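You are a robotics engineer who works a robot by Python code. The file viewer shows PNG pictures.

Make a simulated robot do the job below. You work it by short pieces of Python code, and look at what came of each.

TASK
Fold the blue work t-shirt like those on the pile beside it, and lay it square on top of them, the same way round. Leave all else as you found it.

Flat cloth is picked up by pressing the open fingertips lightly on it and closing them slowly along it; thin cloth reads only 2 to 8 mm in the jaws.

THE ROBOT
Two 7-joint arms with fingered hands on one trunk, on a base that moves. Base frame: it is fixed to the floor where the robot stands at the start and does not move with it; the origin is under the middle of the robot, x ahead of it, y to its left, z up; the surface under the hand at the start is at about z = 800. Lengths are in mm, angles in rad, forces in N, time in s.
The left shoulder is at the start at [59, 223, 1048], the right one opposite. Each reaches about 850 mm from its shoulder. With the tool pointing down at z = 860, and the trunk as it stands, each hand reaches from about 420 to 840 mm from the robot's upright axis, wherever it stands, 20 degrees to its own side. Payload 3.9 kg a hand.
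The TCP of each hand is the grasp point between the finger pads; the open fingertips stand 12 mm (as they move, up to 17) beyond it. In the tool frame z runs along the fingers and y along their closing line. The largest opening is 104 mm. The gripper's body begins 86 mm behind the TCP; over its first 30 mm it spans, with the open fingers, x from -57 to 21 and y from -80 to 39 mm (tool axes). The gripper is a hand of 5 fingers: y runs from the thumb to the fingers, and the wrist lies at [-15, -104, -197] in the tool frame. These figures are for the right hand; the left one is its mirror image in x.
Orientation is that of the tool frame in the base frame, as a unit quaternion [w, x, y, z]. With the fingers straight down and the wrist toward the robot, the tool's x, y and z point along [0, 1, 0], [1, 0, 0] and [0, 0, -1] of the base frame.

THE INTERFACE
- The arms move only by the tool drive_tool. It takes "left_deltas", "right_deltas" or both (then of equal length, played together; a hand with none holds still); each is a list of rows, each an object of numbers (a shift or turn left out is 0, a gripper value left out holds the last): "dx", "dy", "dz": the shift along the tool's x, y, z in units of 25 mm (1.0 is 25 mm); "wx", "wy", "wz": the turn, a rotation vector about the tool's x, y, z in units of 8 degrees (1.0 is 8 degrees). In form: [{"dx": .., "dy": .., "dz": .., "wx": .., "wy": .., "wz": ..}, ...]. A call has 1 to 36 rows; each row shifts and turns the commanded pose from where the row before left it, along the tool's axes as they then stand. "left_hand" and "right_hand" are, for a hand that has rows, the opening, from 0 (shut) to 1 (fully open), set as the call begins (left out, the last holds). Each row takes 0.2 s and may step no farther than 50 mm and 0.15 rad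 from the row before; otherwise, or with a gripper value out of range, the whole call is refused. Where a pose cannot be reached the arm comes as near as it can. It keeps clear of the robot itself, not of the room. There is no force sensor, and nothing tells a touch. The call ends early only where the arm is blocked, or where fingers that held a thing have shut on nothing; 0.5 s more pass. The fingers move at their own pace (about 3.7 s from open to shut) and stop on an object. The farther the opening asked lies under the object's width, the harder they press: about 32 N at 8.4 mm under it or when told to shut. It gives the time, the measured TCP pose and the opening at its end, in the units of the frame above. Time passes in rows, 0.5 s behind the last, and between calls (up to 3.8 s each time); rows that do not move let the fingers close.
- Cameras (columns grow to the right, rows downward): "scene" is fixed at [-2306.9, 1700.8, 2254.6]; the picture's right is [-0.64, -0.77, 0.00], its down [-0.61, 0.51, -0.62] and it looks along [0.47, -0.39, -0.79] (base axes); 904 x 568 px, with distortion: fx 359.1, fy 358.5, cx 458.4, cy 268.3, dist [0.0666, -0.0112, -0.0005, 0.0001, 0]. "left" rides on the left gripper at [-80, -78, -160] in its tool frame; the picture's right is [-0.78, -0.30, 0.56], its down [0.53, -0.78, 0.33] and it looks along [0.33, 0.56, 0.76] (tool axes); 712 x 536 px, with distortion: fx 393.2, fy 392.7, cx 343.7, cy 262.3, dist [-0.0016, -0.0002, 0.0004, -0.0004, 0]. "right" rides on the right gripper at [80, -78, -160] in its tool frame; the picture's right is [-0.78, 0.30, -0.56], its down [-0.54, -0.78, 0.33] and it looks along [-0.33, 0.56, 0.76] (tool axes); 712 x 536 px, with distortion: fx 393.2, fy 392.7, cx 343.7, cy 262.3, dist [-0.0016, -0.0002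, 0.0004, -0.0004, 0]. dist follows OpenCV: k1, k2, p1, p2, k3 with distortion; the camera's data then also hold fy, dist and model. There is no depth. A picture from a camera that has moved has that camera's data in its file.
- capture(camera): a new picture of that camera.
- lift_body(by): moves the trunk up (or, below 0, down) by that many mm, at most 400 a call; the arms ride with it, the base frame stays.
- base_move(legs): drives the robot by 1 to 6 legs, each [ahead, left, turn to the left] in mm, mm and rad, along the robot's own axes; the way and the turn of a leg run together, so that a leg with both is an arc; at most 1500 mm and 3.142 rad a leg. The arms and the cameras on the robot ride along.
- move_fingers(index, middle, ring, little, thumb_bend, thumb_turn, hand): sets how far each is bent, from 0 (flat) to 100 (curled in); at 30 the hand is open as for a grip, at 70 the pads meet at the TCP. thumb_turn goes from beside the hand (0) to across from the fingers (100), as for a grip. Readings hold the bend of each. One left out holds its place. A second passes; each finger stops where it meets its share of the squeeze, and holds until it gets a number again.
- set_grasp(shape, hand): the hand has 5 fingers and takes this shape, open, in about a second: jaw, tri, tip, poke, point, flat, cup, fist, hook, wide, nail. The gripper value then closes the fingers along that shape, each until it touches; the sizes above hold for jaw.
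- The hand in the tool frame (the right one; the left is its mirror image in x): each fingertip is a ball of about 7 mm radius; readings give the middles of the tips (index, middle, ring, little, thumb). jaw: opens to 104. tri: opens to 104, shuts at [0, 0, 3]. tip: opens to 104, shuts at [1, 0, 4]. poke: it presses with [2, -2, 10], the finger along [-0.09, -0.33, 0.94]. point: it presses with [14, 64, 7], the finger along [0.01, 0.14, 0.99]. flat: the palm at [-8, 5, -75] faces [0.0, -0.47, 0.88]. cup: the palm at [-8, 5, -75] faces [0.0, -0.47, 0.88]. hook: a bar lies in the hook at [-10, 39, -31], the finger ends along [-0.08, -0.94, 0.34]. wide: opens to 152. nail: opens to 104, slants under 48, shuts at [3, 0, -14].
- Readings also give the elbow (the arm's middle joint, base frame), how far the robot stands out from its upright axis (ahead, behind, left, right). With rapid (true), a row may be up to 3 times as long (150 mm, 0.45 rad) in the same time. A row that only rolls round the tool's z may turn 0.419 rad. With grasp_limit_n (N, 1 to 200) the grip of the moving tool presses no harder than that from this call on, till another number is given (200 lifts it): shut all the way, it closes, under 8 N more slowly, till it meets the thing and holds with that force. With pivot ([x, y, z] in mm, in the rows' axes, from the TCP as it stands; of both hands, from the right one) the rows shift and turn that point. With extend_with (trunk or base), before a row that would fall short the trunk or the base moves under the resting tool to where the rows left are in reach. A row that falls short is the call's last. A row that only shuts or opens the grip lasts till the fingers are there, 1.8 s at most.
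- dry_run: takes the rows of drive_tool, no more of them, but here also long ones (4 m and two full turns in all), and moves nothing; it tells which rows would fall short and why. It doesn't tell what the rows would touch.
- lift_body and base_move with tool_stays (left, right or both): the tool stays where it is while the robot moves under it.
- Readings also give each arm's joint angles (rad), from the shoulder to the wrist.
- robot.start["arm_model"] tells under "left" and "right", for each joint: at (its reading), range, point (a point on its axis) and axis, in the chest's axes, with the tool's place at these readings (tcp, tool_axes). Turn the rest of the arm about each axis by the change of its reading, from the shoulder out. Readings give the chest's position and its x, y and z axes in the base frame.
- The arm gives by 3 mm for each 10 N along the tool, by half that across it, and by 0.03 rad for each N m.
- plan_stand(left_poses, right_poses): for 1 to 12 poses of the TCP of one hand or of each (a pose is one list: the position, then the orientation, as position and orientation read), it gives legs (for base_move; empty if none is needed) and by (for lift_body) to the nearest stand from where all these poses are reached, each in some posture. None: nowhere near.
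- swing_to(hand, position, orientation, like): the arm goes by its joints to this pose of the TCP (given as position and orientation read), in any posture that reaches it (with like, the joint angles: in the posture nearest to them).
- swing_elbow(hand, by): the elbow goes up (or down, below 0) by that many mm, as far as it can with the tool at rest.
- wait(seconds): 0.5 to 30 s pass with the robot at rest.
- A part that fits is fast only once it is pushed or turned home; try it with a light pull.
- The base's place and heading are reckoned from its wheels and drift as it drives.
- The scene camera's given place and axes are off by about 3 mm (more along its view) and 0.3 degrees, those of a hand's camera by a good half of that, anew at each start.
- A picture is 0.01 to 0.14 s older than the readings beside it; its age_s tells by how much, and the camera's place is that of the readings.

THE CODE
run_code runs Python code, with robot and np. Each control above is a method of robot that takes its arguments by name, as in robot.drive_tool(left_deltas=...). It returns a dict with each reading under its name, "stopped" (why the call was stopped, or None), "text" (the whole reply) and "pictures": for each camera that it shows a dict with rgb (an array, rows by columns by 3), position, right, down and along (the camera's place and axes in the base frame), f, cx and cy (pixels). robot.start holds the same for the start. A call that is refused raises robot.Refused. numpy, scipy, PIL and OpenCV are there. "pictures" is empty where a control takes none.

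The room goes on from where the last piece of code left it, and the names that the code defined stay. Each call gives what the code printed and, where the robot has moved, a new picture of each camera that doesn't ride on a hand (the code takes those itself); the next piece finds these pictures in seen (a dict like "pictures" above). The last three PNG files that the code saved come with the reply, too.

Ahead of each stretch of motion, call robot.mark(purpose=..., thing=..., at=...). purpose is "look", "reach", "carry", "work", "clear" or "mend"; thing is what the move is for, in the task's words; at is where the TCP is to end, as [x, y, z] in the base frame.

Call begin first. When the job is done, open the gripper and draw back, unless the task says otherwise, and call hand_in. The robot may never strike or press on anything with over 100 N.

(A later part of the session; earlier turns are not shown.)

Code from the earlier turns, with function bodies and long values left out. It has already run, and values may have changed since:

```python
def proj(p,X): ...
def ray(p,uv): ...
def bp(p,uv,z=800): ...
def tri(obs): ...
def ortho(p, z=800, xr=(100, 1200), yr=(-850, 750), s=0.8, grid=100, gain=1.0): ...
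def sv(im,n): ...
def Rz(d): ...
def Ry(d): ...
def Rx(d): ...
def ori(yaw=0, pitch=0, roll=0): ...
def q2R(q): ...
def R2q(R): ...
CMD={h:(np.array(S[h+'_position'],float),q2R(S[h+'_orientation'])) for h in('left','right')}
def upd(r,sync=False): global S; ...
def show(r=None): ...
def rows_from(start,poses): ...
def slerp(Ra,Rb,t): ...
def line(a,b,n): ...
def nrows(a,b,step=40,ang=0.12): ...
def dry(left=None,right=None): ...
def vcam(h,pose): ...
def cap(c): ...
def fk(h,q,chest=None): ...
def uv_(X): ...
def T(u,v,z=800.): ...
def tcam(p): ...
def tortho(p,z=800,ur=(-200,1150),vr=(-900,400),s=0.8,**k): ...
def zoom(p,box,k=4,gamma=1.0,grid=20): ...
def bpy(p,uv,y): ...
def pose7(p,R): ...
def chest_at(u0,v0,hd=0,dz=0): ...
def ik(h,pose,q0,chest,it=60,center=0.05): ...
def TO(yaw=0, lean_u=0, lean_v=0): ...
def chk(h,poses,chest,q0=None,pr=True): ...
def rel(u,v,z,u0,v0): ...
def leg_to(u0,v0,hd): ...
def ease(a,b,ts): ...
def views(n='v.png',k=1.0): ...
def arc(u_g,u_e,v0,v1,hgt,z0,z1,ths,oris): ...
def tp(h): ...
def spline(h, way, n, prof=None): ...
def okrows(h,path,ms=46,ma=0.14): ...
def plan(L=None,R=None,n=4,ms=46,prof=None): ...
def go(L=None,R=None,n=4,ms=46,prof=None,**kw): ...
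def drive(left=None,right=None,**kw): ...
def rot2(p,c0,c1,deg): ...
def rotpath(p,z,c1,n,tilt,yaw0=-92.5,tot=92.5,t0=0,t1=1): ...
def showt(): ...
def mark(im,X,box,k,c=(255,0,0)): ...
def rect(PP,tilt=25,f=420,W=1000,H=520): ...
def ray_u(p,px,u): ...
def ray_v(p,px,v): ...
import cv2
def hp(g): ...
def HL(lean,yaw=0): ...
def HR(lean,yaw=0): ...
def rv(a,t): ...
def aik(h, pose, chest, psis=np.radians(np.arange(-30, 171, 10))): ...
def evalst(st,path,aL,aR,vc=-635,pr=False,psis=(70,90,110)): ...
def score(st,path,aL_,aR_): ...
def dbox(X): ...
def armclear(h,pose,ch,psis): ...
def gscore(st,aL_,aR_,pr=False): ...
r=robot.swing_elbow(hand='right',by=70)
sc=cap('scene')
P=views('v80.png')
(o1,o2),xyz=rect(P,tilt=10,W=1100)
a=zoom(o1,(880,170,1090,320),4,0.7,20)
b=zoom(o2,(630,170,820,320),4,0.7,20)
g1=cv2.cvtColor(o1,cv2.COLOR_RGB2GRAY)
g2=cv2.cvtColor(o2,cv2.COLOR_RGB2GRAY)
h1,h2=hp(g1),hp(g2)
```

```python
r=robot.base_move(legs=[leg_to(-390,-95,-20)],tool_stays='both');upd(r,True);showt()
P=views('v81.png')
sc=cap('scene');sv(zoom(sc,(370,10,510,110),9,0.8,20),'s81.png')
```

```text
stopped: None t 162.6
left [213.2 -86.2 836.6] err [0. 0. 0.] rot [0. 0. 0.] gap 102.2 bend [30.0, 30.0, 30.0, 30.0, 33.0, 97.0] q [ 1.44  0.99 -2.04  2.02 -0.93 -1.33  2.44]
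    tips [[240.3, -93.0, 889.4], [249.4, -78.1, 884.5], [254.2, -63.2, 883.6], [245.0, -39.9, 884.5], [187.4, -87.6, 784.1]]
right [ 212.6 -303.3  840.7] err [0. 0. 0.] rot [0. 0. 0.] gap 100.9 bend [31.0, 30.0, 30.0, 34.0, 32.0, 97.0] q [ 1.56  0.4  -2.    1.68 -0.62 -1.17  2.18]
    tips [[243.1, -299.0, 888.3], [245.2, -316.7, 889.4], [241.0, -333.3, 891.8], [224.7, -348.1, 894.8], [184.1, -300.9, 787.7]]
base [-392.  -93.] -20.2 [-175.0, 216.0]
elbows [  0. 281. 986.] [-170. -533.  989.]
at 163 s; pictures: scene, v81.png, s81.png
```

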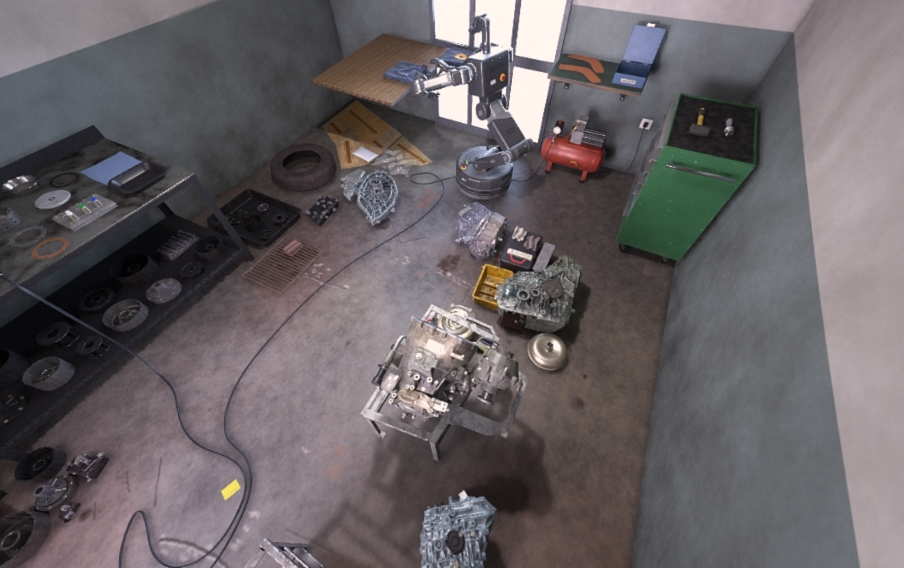

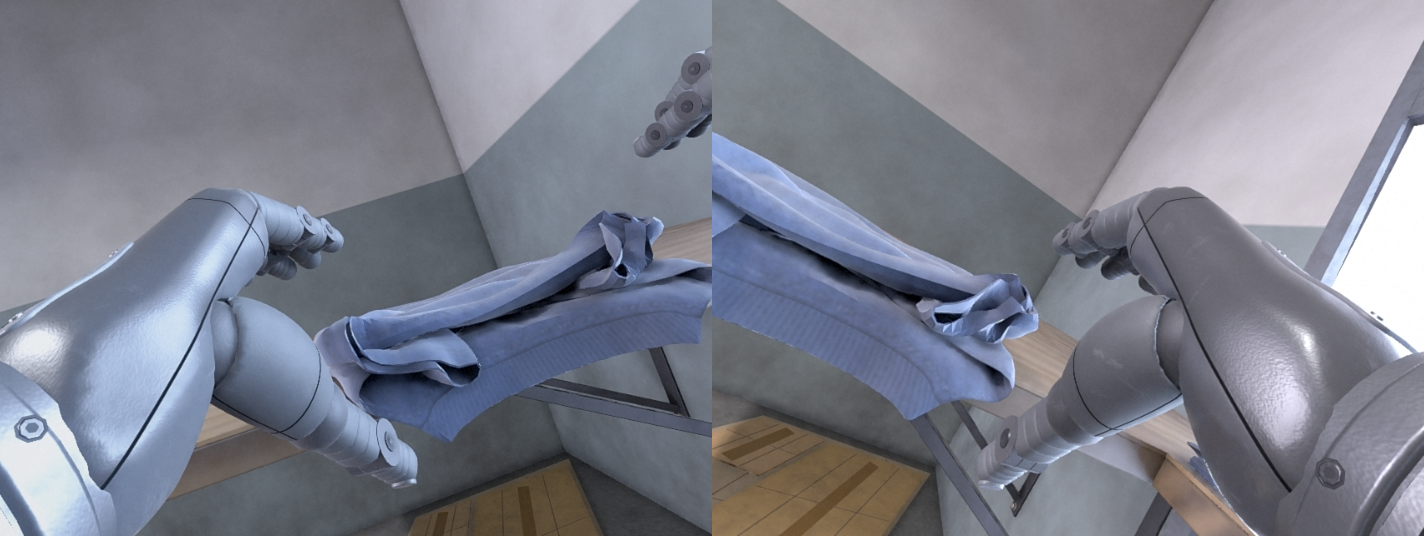

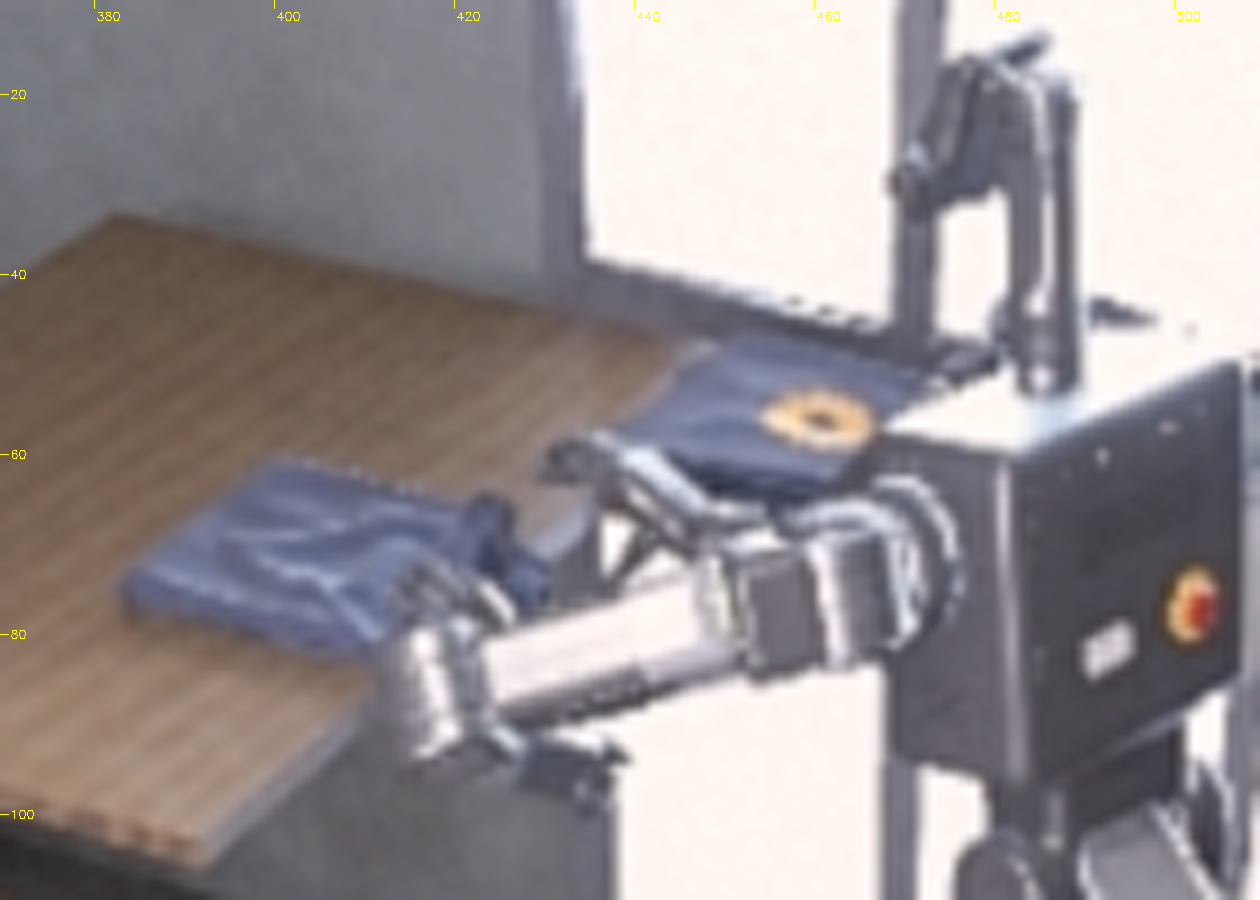

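```python
(o1,o2),xyz=rect(P,tilt=10,W=1100)
sv(np.vstack([zoom(o1,(350,140,1100,420),2,0.7,50),zoom(o2,(150,140,900,420),2,0.7,50)]),'r81.png')
for h in P: print(h,np.round(uv_(P[h]['position'])))
ims=[]
for h in('left','right'):
    im=P[h]['rgb'].copy();im=(255*(im/255.)**0.7).astype(np.uint8);im=cv2.resize(im,None,fx=2,fy=2,interpolation=cv2.INTER_CUBIC)
    for z,c in((800,(255,0,0)),(773,(0,255,0))):
        for v in range(-480,250,15):
            q=proj(P[h],T(281,v,z))
            if np.isfinite(q).all(): cv2.circle(im,(int(q[0]*2+1),int(q[1]*2+1)),2,c,-1)
    ims.append(im[500:1072,200:1000] if h=='left' else im[500:1072,400:1200])
sv(np.hstack(ims),'e81.png')
```

```text
left [ 20. -76. 851.]
right [  37. -220.  855.]
at 163 s; pictures: r81.png, e81.png
```

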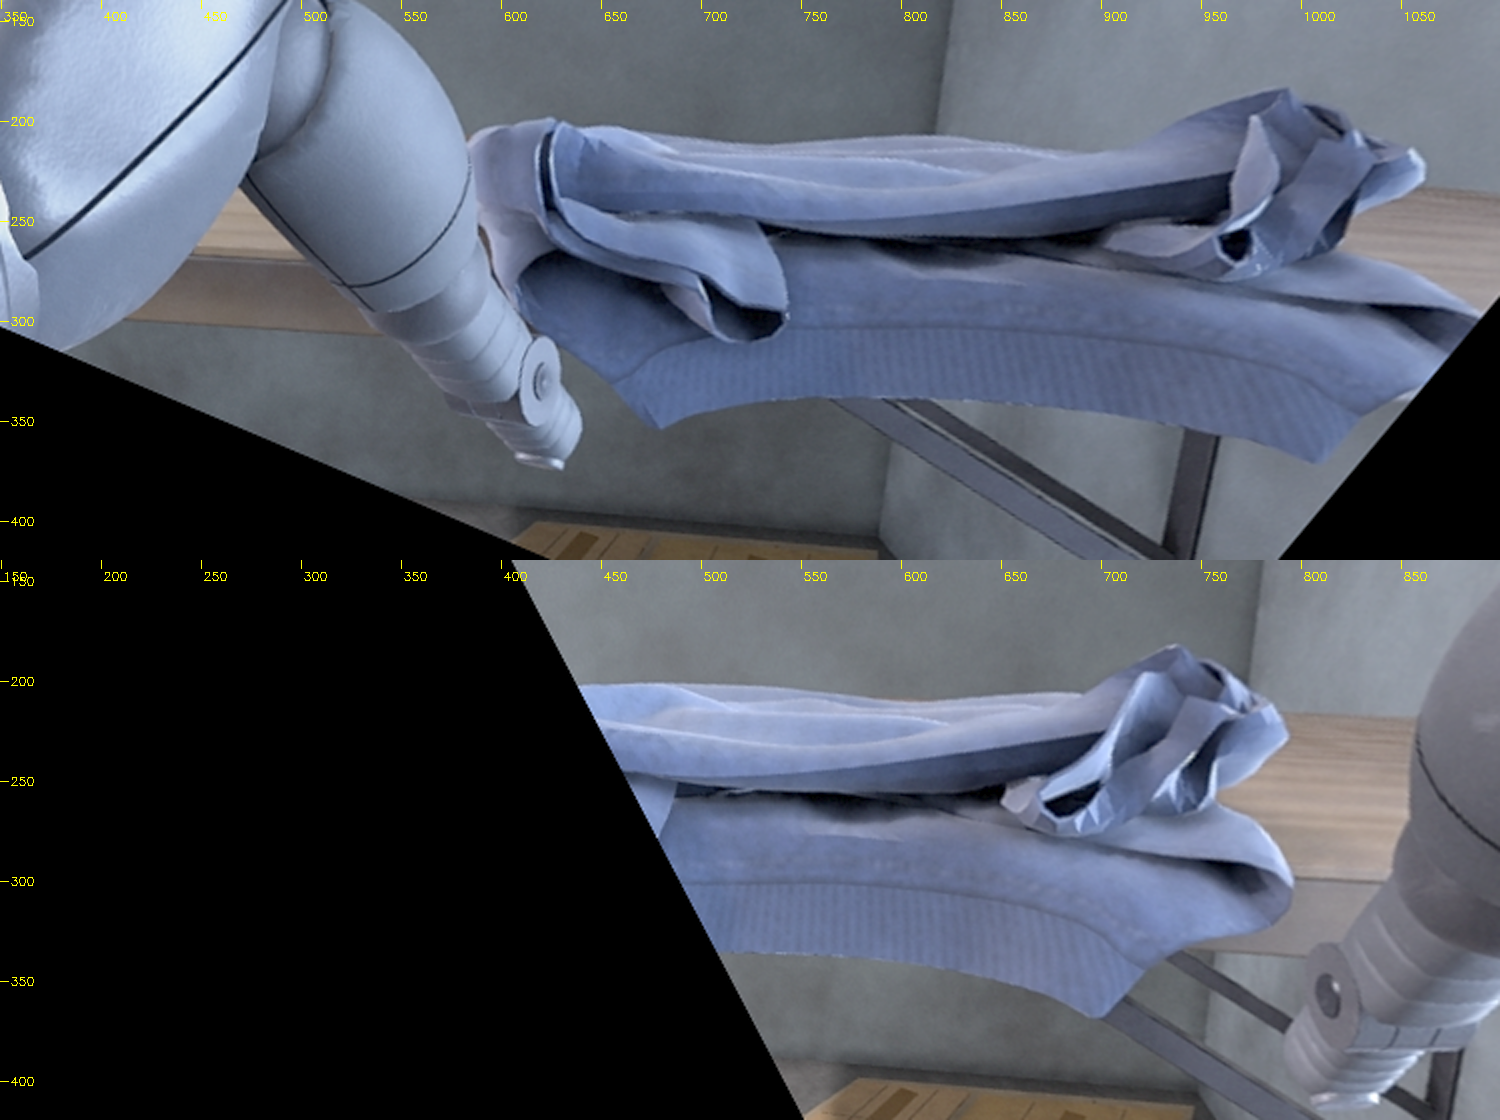

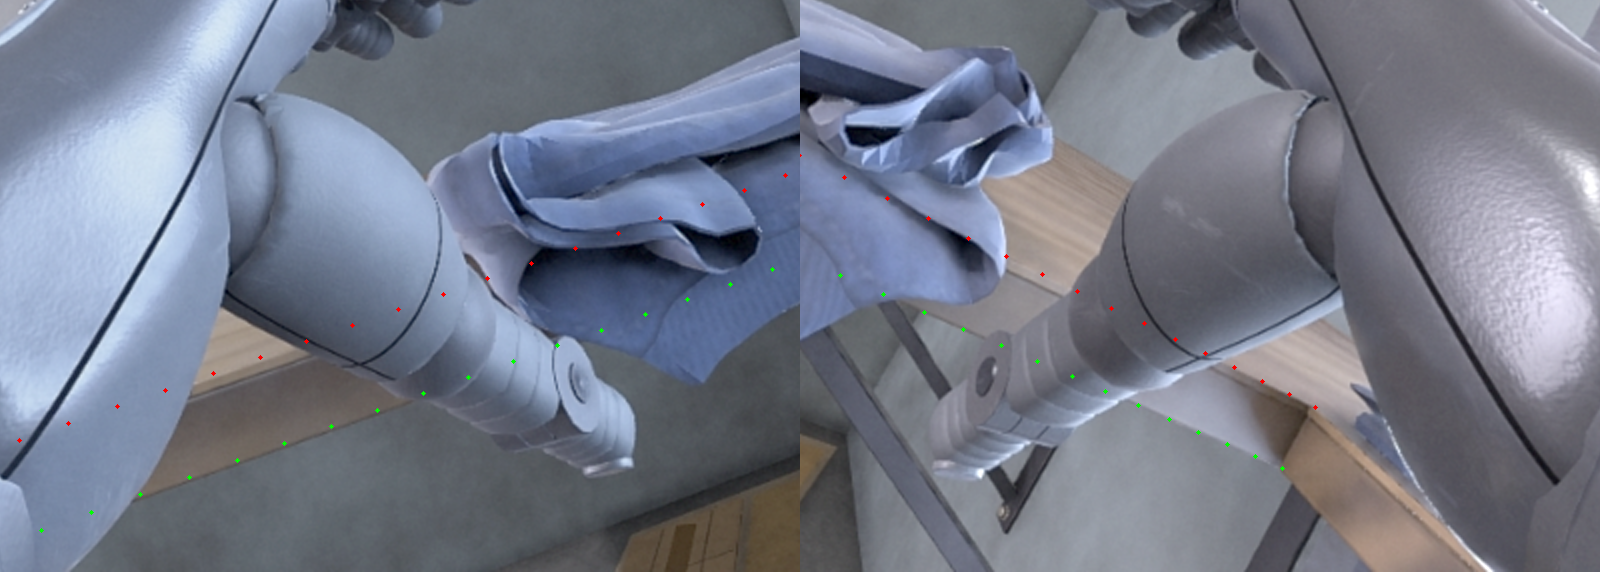

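```python
for nm,xl,xr,y in [('knot top',993,738,183),('knot right',1062,793,225),('collar tip R',1009,698,369),('left flap/roll',727,486,250)]:
    print(nm,np.round(xyz(xl,xr,y)))
Lw=[(210,-90,814,HL(74)),(245,-92,800,HL(78)),(288,-92,795,HL(72))]
Rw=[(210,-303,820,HR(74)),(248,-303,812,HR(80)),(288,-303,812,HR(73))]
pl,pr=plan(Lw,Rw,10);print(dry(pl,pr))
for h,pp in(('left',pl),('right',pr)):
    sg=1 if h=='right' else -1
    for p,R in pp: print(h,np.round(uv_(p)),'thumb',np.round(uv_(p+R@[0,-60,2])),'index',np.round(uv_(p+R@[6*sg,59,3])),'ring',np.round(uv_(p+R@[-28*sg,60,0])))
```

```text
knot top [ 291. -297.  859.]
knot right [ 278. -324.  837.]
collar tip R [ 228. -269.  772.]
left flap/roll [ 281. -153.  815.]
every row is in reach
left fingertips at the last pose, as now bent (base frame): [[319.0, 35.0, 852.0], [321.0, 52.0, 849.0], [320.0, 67.0, 849.0], [301.0, 85.0, 849.0], [285.0, 26.0, 739.0]]
right fingertips at the last pose, as now bent (base frame): [[404.0, -146.0, 865.0], [408.0, -162.0, 868.0], [407.0, -179.0, 871.0], [392.0, -197.0, 872.0], [373.0, -166.0, 754.0]]
left [211. -88. 829.] thumb [188. -89. 773.] index [235. -94. 883.] ring [249. -63. 878.]
left [210. -89. 822.] thumb [191. -90. 765.] index [231. -95. 877.] ring [245. -64. 873.]
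left [210. -90. 816.] thumb [194. -91. 758.] index [227. -96. 872.] ring [241. -65. 869.]
left [212. -91. 811.] thumb [198. -92. 752.] index [227. -97. 868.] ring [242. -66. 865.]
left [223. -91. 806.] thumb [210. -92. 747.] index [237. -98. 863.] ring [251. -67. 861.]
left [236. -92. 802.] thumb [225. -93. 743.] index [249. -99. 859.] ring [263. -68. 857.]
left [249. -92. 799.] thumb [238. -93. 740.] index [261. -99. 857.] ring [276. -68. 855.]
left [261. -92. 797.] thumb [248. -93. 739.] index [275. -99. 854.] ring [290. -68. 852.]
left [274. -92. 796.] thumb [259. -93. 738.] index [290. -99. 852.] ring [304. -68. 849.]
left [288. -92. 795.] thumb [271. -93. 737.] index [306. -99. 851.] ring [320. -68. 848.]
right [ 211. -303.  833.] thumb [ 187. -301.  778.] index [ 240. -299.  885.] ring [ 234. -333.  887.]
right [ 210. -303.  826.] thumb [ 190. -302.  770.] index [ 235. -299.  880.] ring [ 228. -332.  883.]
right [ 210. -303.  821.] thumb [ 194. -303.  763.] index [ 232. -298.  876.] ring [ 222. -331.  880.]
right [ 213. -303.  818.] thumb [ 199. -304.  759.] index [ 232. -298.  874.] ring [ 221. -330.  878.]
right [ 224. -303.  815.] thumb [ 213. -304.  756.] index [ 242. -298.  871.] ring [ 231. -330.  875.]
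right [ 239. -303.  812.] thumb [ 229. -304.  753.] index [ 255. -298.  869.] ring [ 244. -330.  873.]
right [ 252. -303.  812.] thumb [ 243. -304.  753.] index [ 267. -298.  869.] ring [ 256. -330.  872.]
right [ 264. -303.  812.] thumb [ 252. -304.  753.] index [ 281. -298.  869.] ring [ 270. -330.  872.]
right [ 276. -303.  812.] thumb [ 262. -304.  754.] index [ 295. -298.  868.] ring [ 284. -330.  872.]
right [ 288. -303.  812.] thumb [ 272. -304.  754.] index [ 310. -298.  867.] ring [ 299. -330.  871.]
at 163 s; pictures: scene
```

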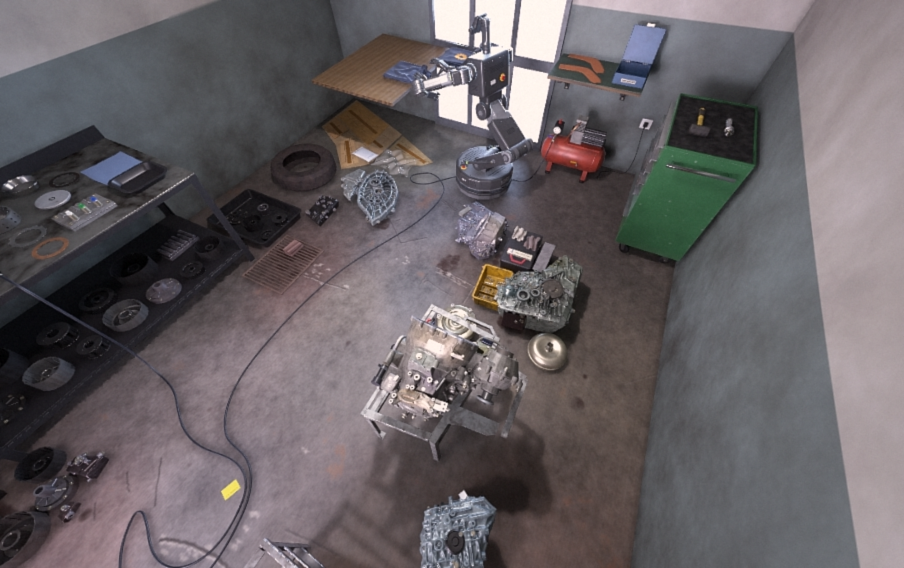

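```python
r=drive(pl,pr);showt()
P=views('v82.png')
```

```text
stopped: None t 165.7
left [287.6 -92.7 795.7] err [-0.4 -0.7  0.7] rot [0.1 0.1 0. ] gap 102.2 bend [30.0, 30.0, 30.0, 30.0, 33.0, 97.0] q [ 1.34  0.81 -2.01  1.56 -1.11 -1.34  2.67]
    tips [[305.2, -99.7, 852.3], [315.0, -84.7, 849.1], [319.8, -69.8, 849.1], [310.5, -46.5, 848.5], [271.2, -94.0, 739.5]]
right [ 287.9 -303.8  811.2] err [-0.1 -0.8 -0.8] rot [ 0.2 -0.  -0.1] gap 100.9 bend [31.0, 30.0, 30.0, 34.0, 32.0, 97.0] q [ 1.38  0.06 -1.99  1.07 -0.76 -1.31  2.23]
    tips [[308.4, -298.6, 863.8], [306.0, -315.9, 867.2], [297.5, -330.7, 870.4], [277.9, -341.1, 871.1], [272.0, -303.8, 753.1]]
base [-392.  -93.] -20.2 [-175.0, 216.0]
elbows [ 19. 230. 951.] [-130. -431.  929.]
at 166 s; pictures: scene, v82.png
```

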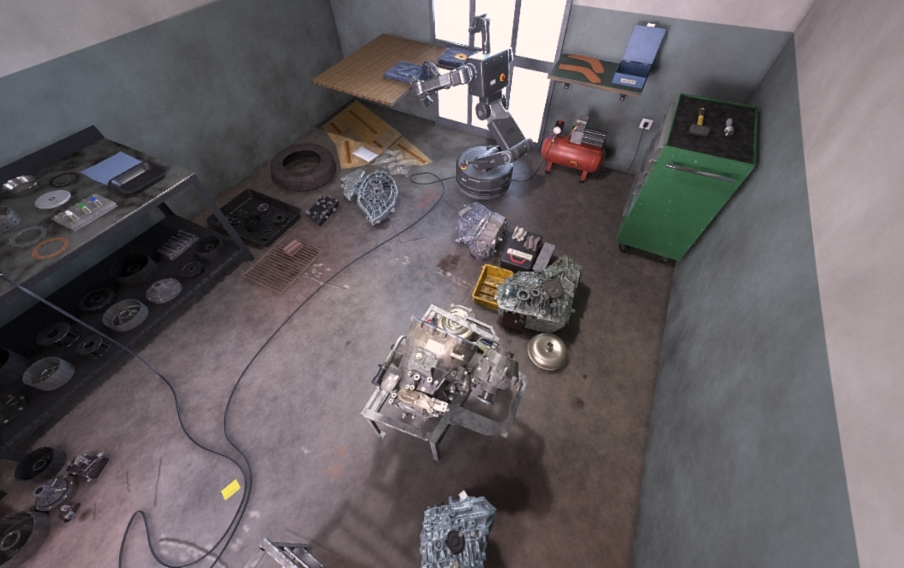

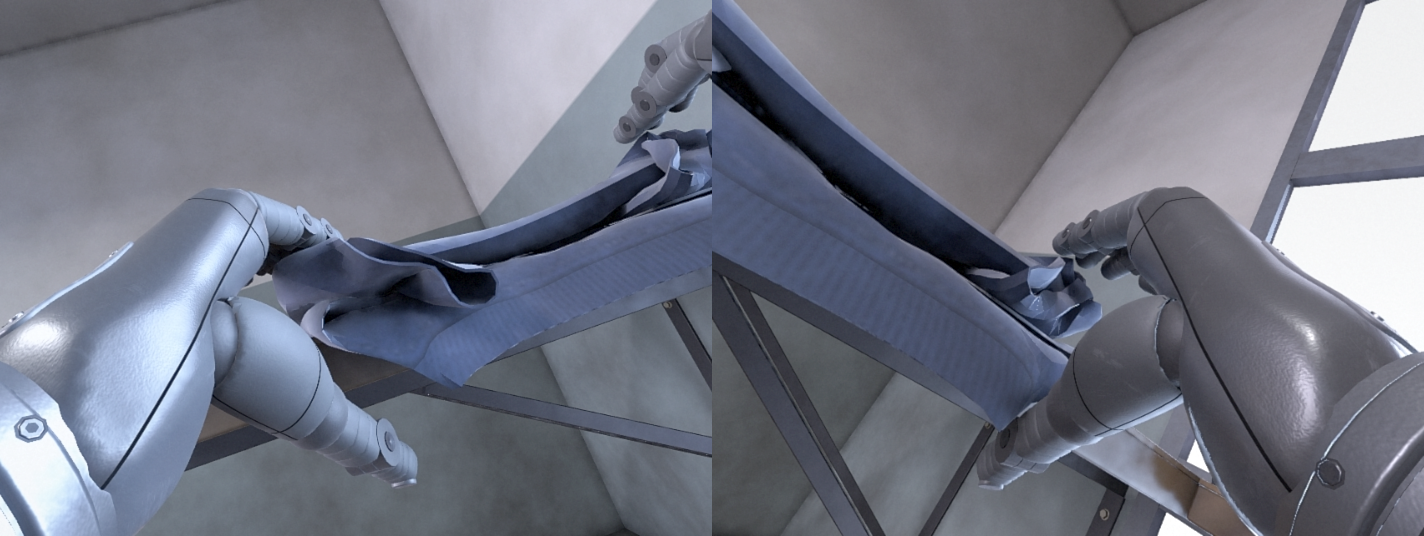

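```python
Lw=[(278,-92,802,HL(70)),(273,-92,812,HL(68))]
Rw=[(278,-303,812,HR(70)),(273,-303,814,HR(68))]
r=go(Lw,Rw,n=11,left_hand=0.35,right_hand=0.35,grasp_limit_n=20)
P=views('v83.png')
```

```text
stopped: None t 168.4
left [272.1 -92.2 812.7] err [-0.9 -0.2  0.7] rot [ 0.3 -0.2  0. ] gap 33.8 bend [56.0, 56.0, 56.0, 56.0, 57.0, 100.0] q [ 1.4   0.87 -2.02  1.71 -1.03 -1.31  2.6 ]
    tips [[281.5, -99.2, 835.6], [290.3, -85.5, 832.5], [294.9, -69.3, 831.8], [292.7, -49.1, 833.9], [264.5, -93.4, 787.9]]
right [ 273.3 -304.   814.1] err [ 0.3 -1.   0.1] rot [ 0.2  0.1 -0.1] gap 19.5 bend [65.0, 65.0, 69.0, 68.0, 62.0, 100.0] q [ 1.42  0.14 -1.96  1.23 -0.68 -1.3   2.12]
    tips [[282.6, -299.0, 825.8], [279.0, -315.2, 827.4], [270.0, -331.0, 824.9], [256.7, -342.1, 833.7], [269.2, -305.1, 797.3]]
base [-392.  -93.] -20.2 [-175.0, 216.0]
elbows [ 16. 247. 968.] [-135. -454.  941.]
at 169 s; pictures: scene, v83.png
```

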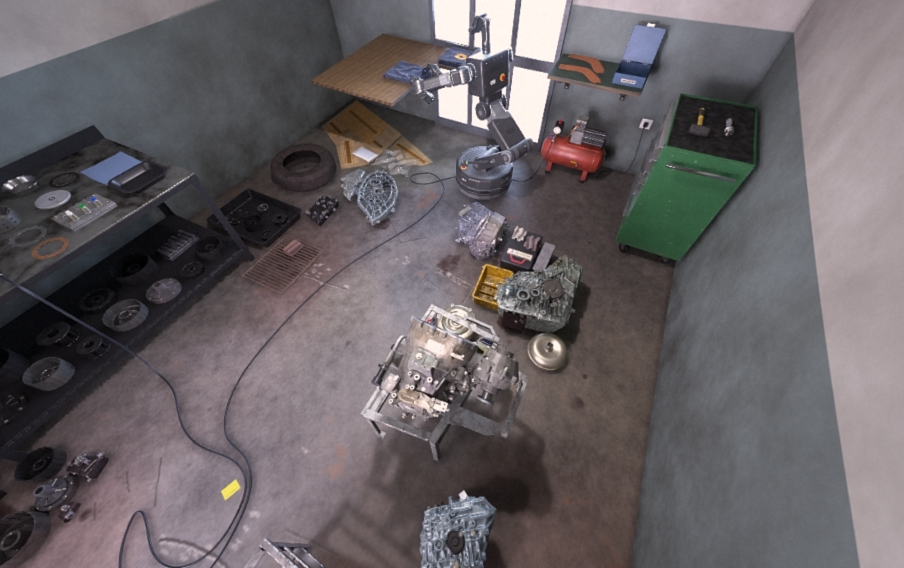

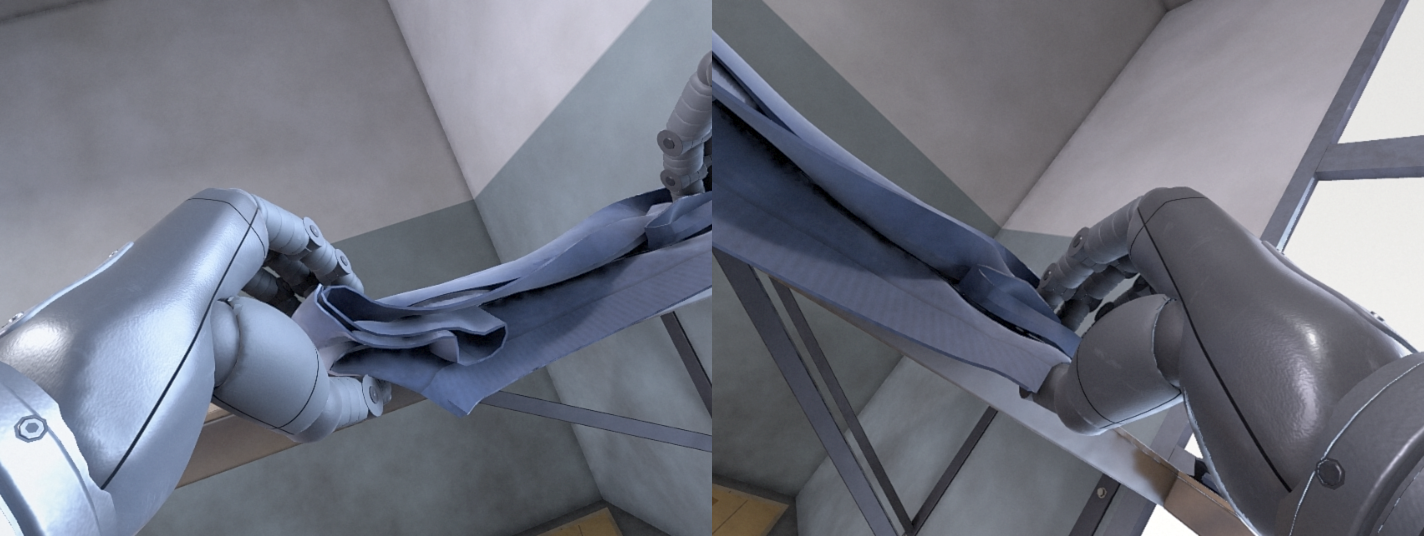

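```python
a=zoom(P['left'],(270,150,712,440),2,0.55,40);b=zoom(P['right'],(0,150,400,440),2,0.55,40)
sv(np.hstack([a,b]),'z83.png')
(o1,o2),xyz=rect(P,tilt=-8,W=1200)
sv(np.vstack([zoom(o1,(450,140,1200,400),2,0.55,50),zoom(o2,(200,140,950,400),2,0.55,50)]),'r83.png')
print(r['text'][-400:])
```

```text
941.0]
left joints allow a turn about the tool's z of: [2.269, -3.665]
right joints allow a turn about the tool's z of: [1.92, -1.92]
trunk travel left (down, up): [-175.0, 216.0]
robot x, y, heading: [-319.5, -245.1, 0.069]
stands out: [720.0, 420.0, 540.0, 320.0]
chest position: [-299.1, -244.7, 1057.5]
chest axes: [[0.9832, 0.0719, -0.1679], [-0.0732, 0.9973, -0.0014], [0.1673, 0.0136, 0.9858]]
at 169 s; pictures: z83.png, r83.png
```

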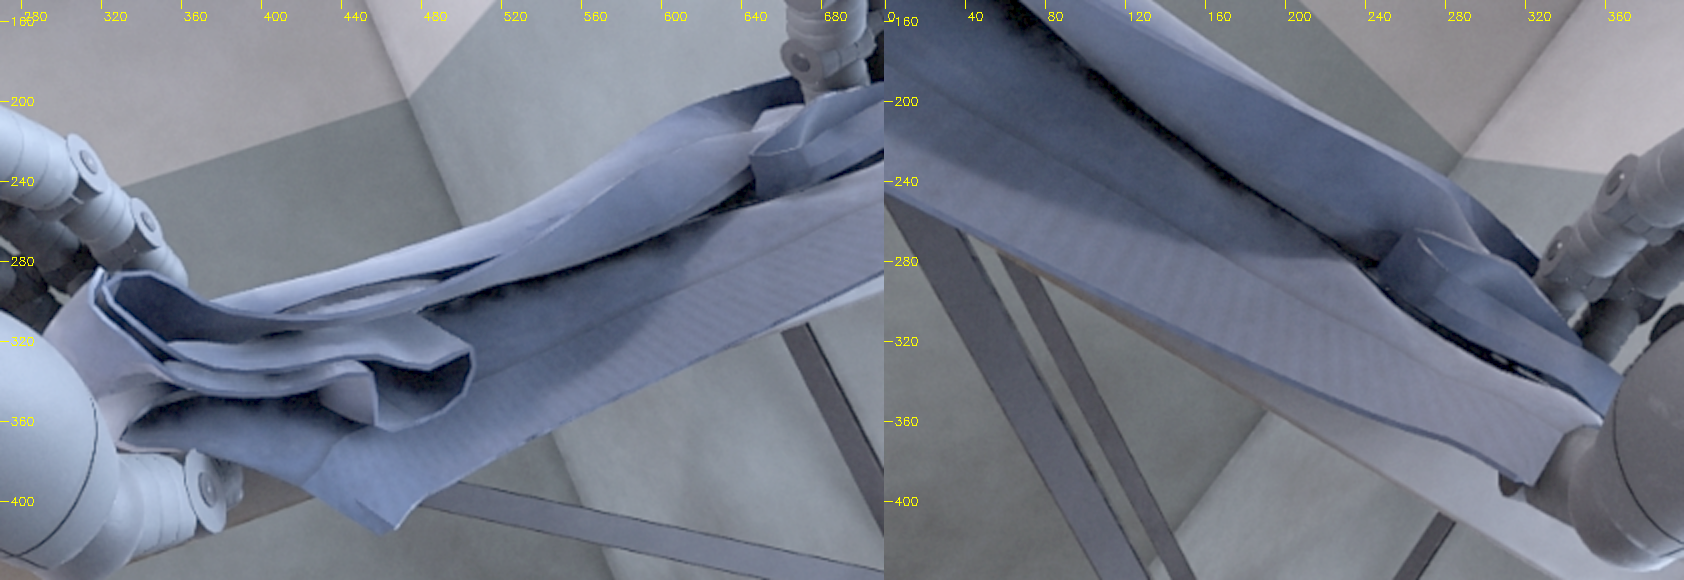

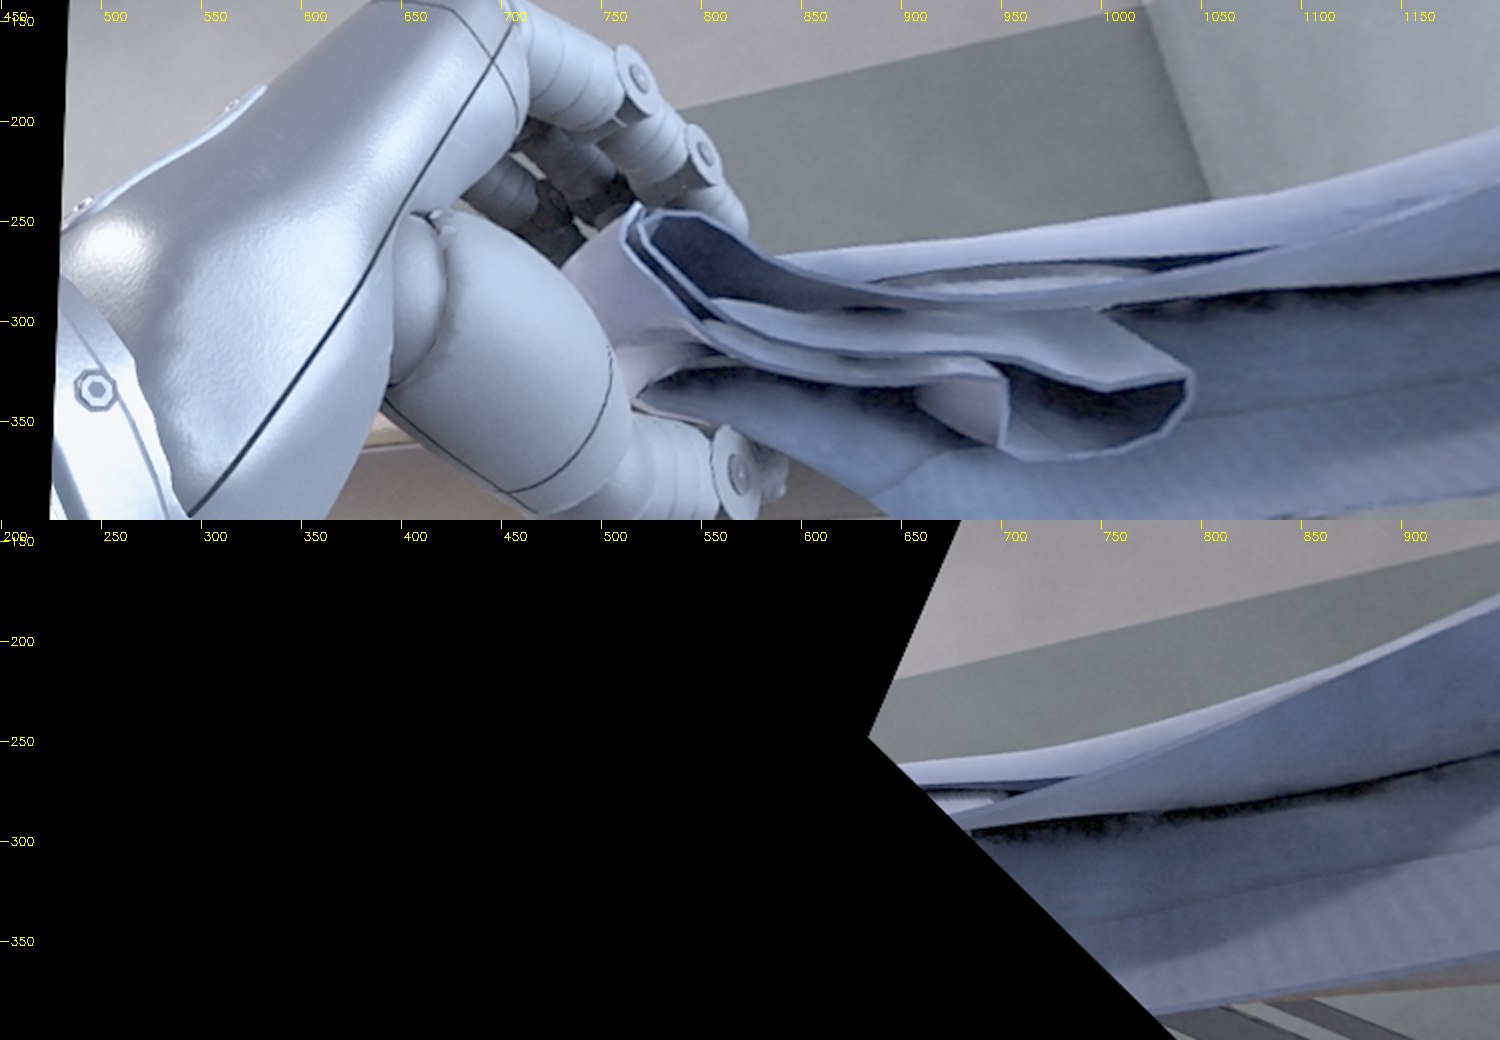

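```python
r=go([(276,-92,816,HL(68))],[(274,-303,816,HR(68))],n=6,left_hand=0,right_hand=0)
P=views('v84.png')
a=zoom(P['left'],(270,150,712,440),2,0.55,40);b=zoom(P['right'],(0,150,400,440),2,0.55,40)
sv(np.hstack([a,b]),'z84.png')
```

```text
stopped: None t 172.0
left [272.  -93.5 816.1] err [-4.  -1.5  0.1] rot [ 0.2  0.  -0.3] gap 0.0 bend [67.0, 70.0, 71.0, 72.0, 70.0, 100.0] q [ 1.4   0.87 -2.02  1.72 -1.03 -1.29  2.6 ]
    tips [[276.3, -100.6, 819.7], [283.5, -85.6, 817.5], [285.2, -70.5, 811.2], [282.4, -50.7, 814.8], [271.0, -96.3, 802.0]]
right [ 273. -304.  816.] err [-1. -1.  0.] rot [ 0.1  0.  -0.1] gap 9.6 bend [69.0, 68.0, 71.0, 71.0, 65.0, 100.0] q [ 1.42  0.14 -1.96  1.23 -0.68 -1.3   2.11]
    tips [[282.3, -299.1, 823.4], [278.4, -315.2, 824.8], [268.2, -331.5, 822.1], [254.1, -342.0, 829.9], [270.8, -303.1, 805.3]]
base [-392.  -93.] -20.2 [-175.0, 216.0]
elbows [ 16. 248. 970.] [-135. -454.  942.]
at 172 s; pictures: scene, v84.png, z84.png
```

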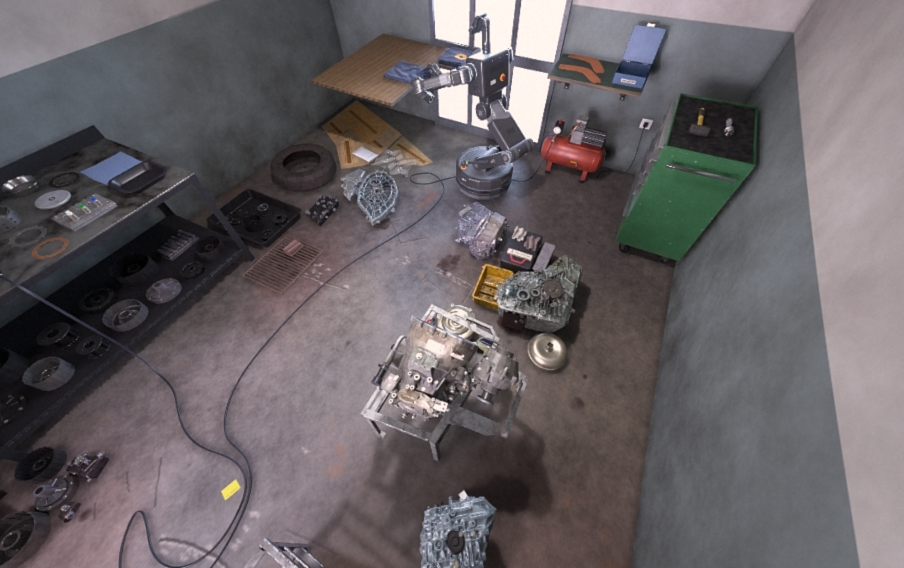

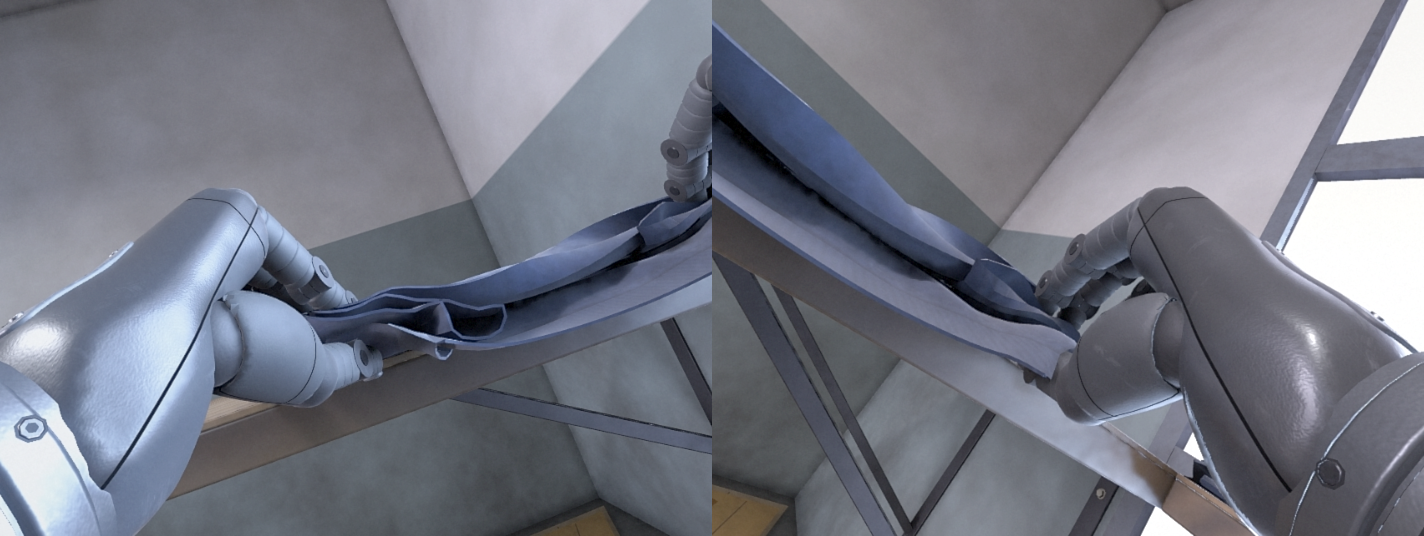

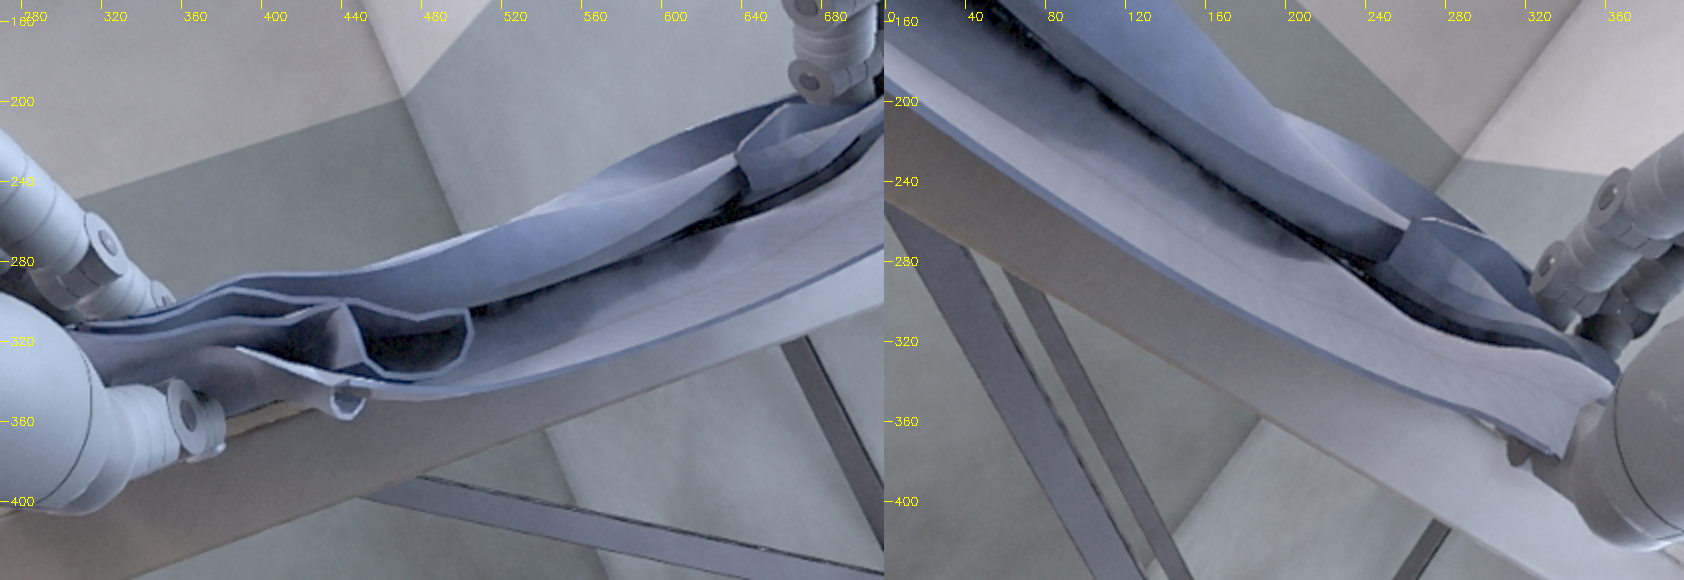

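```python
robot.mark(purpose='carry',thing='folded blue t-shirt to the pile',at=T(250,-528,862).tolist())
CMD['left']=(CMD['left'][0],CMD['left'][1])
r=go([(272,-93,840,HL(66)),(280,-93,915,HL(55))],[(272,-303.5,840,HR(66)),(280,-303.5,915,HR(55))],n=7)
P=views('v85.png')
sc=cap('scene');sv(zoom(sc,(370,10,510,110),9,0.8,20),'s85.png')
```

```text
stopped: None t 174.1
left [278.3 -93.6 915.1] err [-1.7 -0.6  0.1] rot [-0.1 -0.  -0.1] gap 0.0 bend [66.0, 69.0, 72.0, 72.0, 70.0, 100.0] q [ 1.69  1.04 -1.93  2.   -0.56 -1.03  2.35]
    tips [[283.3, -102.1, 921.5], [289.9, -86.5, 914.4], [289.8, -69.6, 907.2], [288.0, -50.8, 911.3], [275.2, -96.8, 903.0]]
right [ 279.  -303.7  914.6] err [-1.  -0.2 -0.4] rot [ 0.1 -0.  -0.1] gap 9.4 bend [69.0, 68.0, 71.0, 71.0, 65.0, 100.0] q [ 1.68  0.23 -1.84  1.5  -0.22 -1.18  1.76]
    tips [[288.5, -299.2, 918.8], [286.3, -314.8, 921.9], [275.8, -330.6, 922.2], [263.8, -341.7, 932.3], [274.6, -302.7, 904.7]]
base [-392.  -93.] -20.2 [-175.0, 216.0]
elbows [   2.  289. 1034.] [-132. -488. 1028.]
at 175 s; pictures: scene, v85.png, s85.png
```

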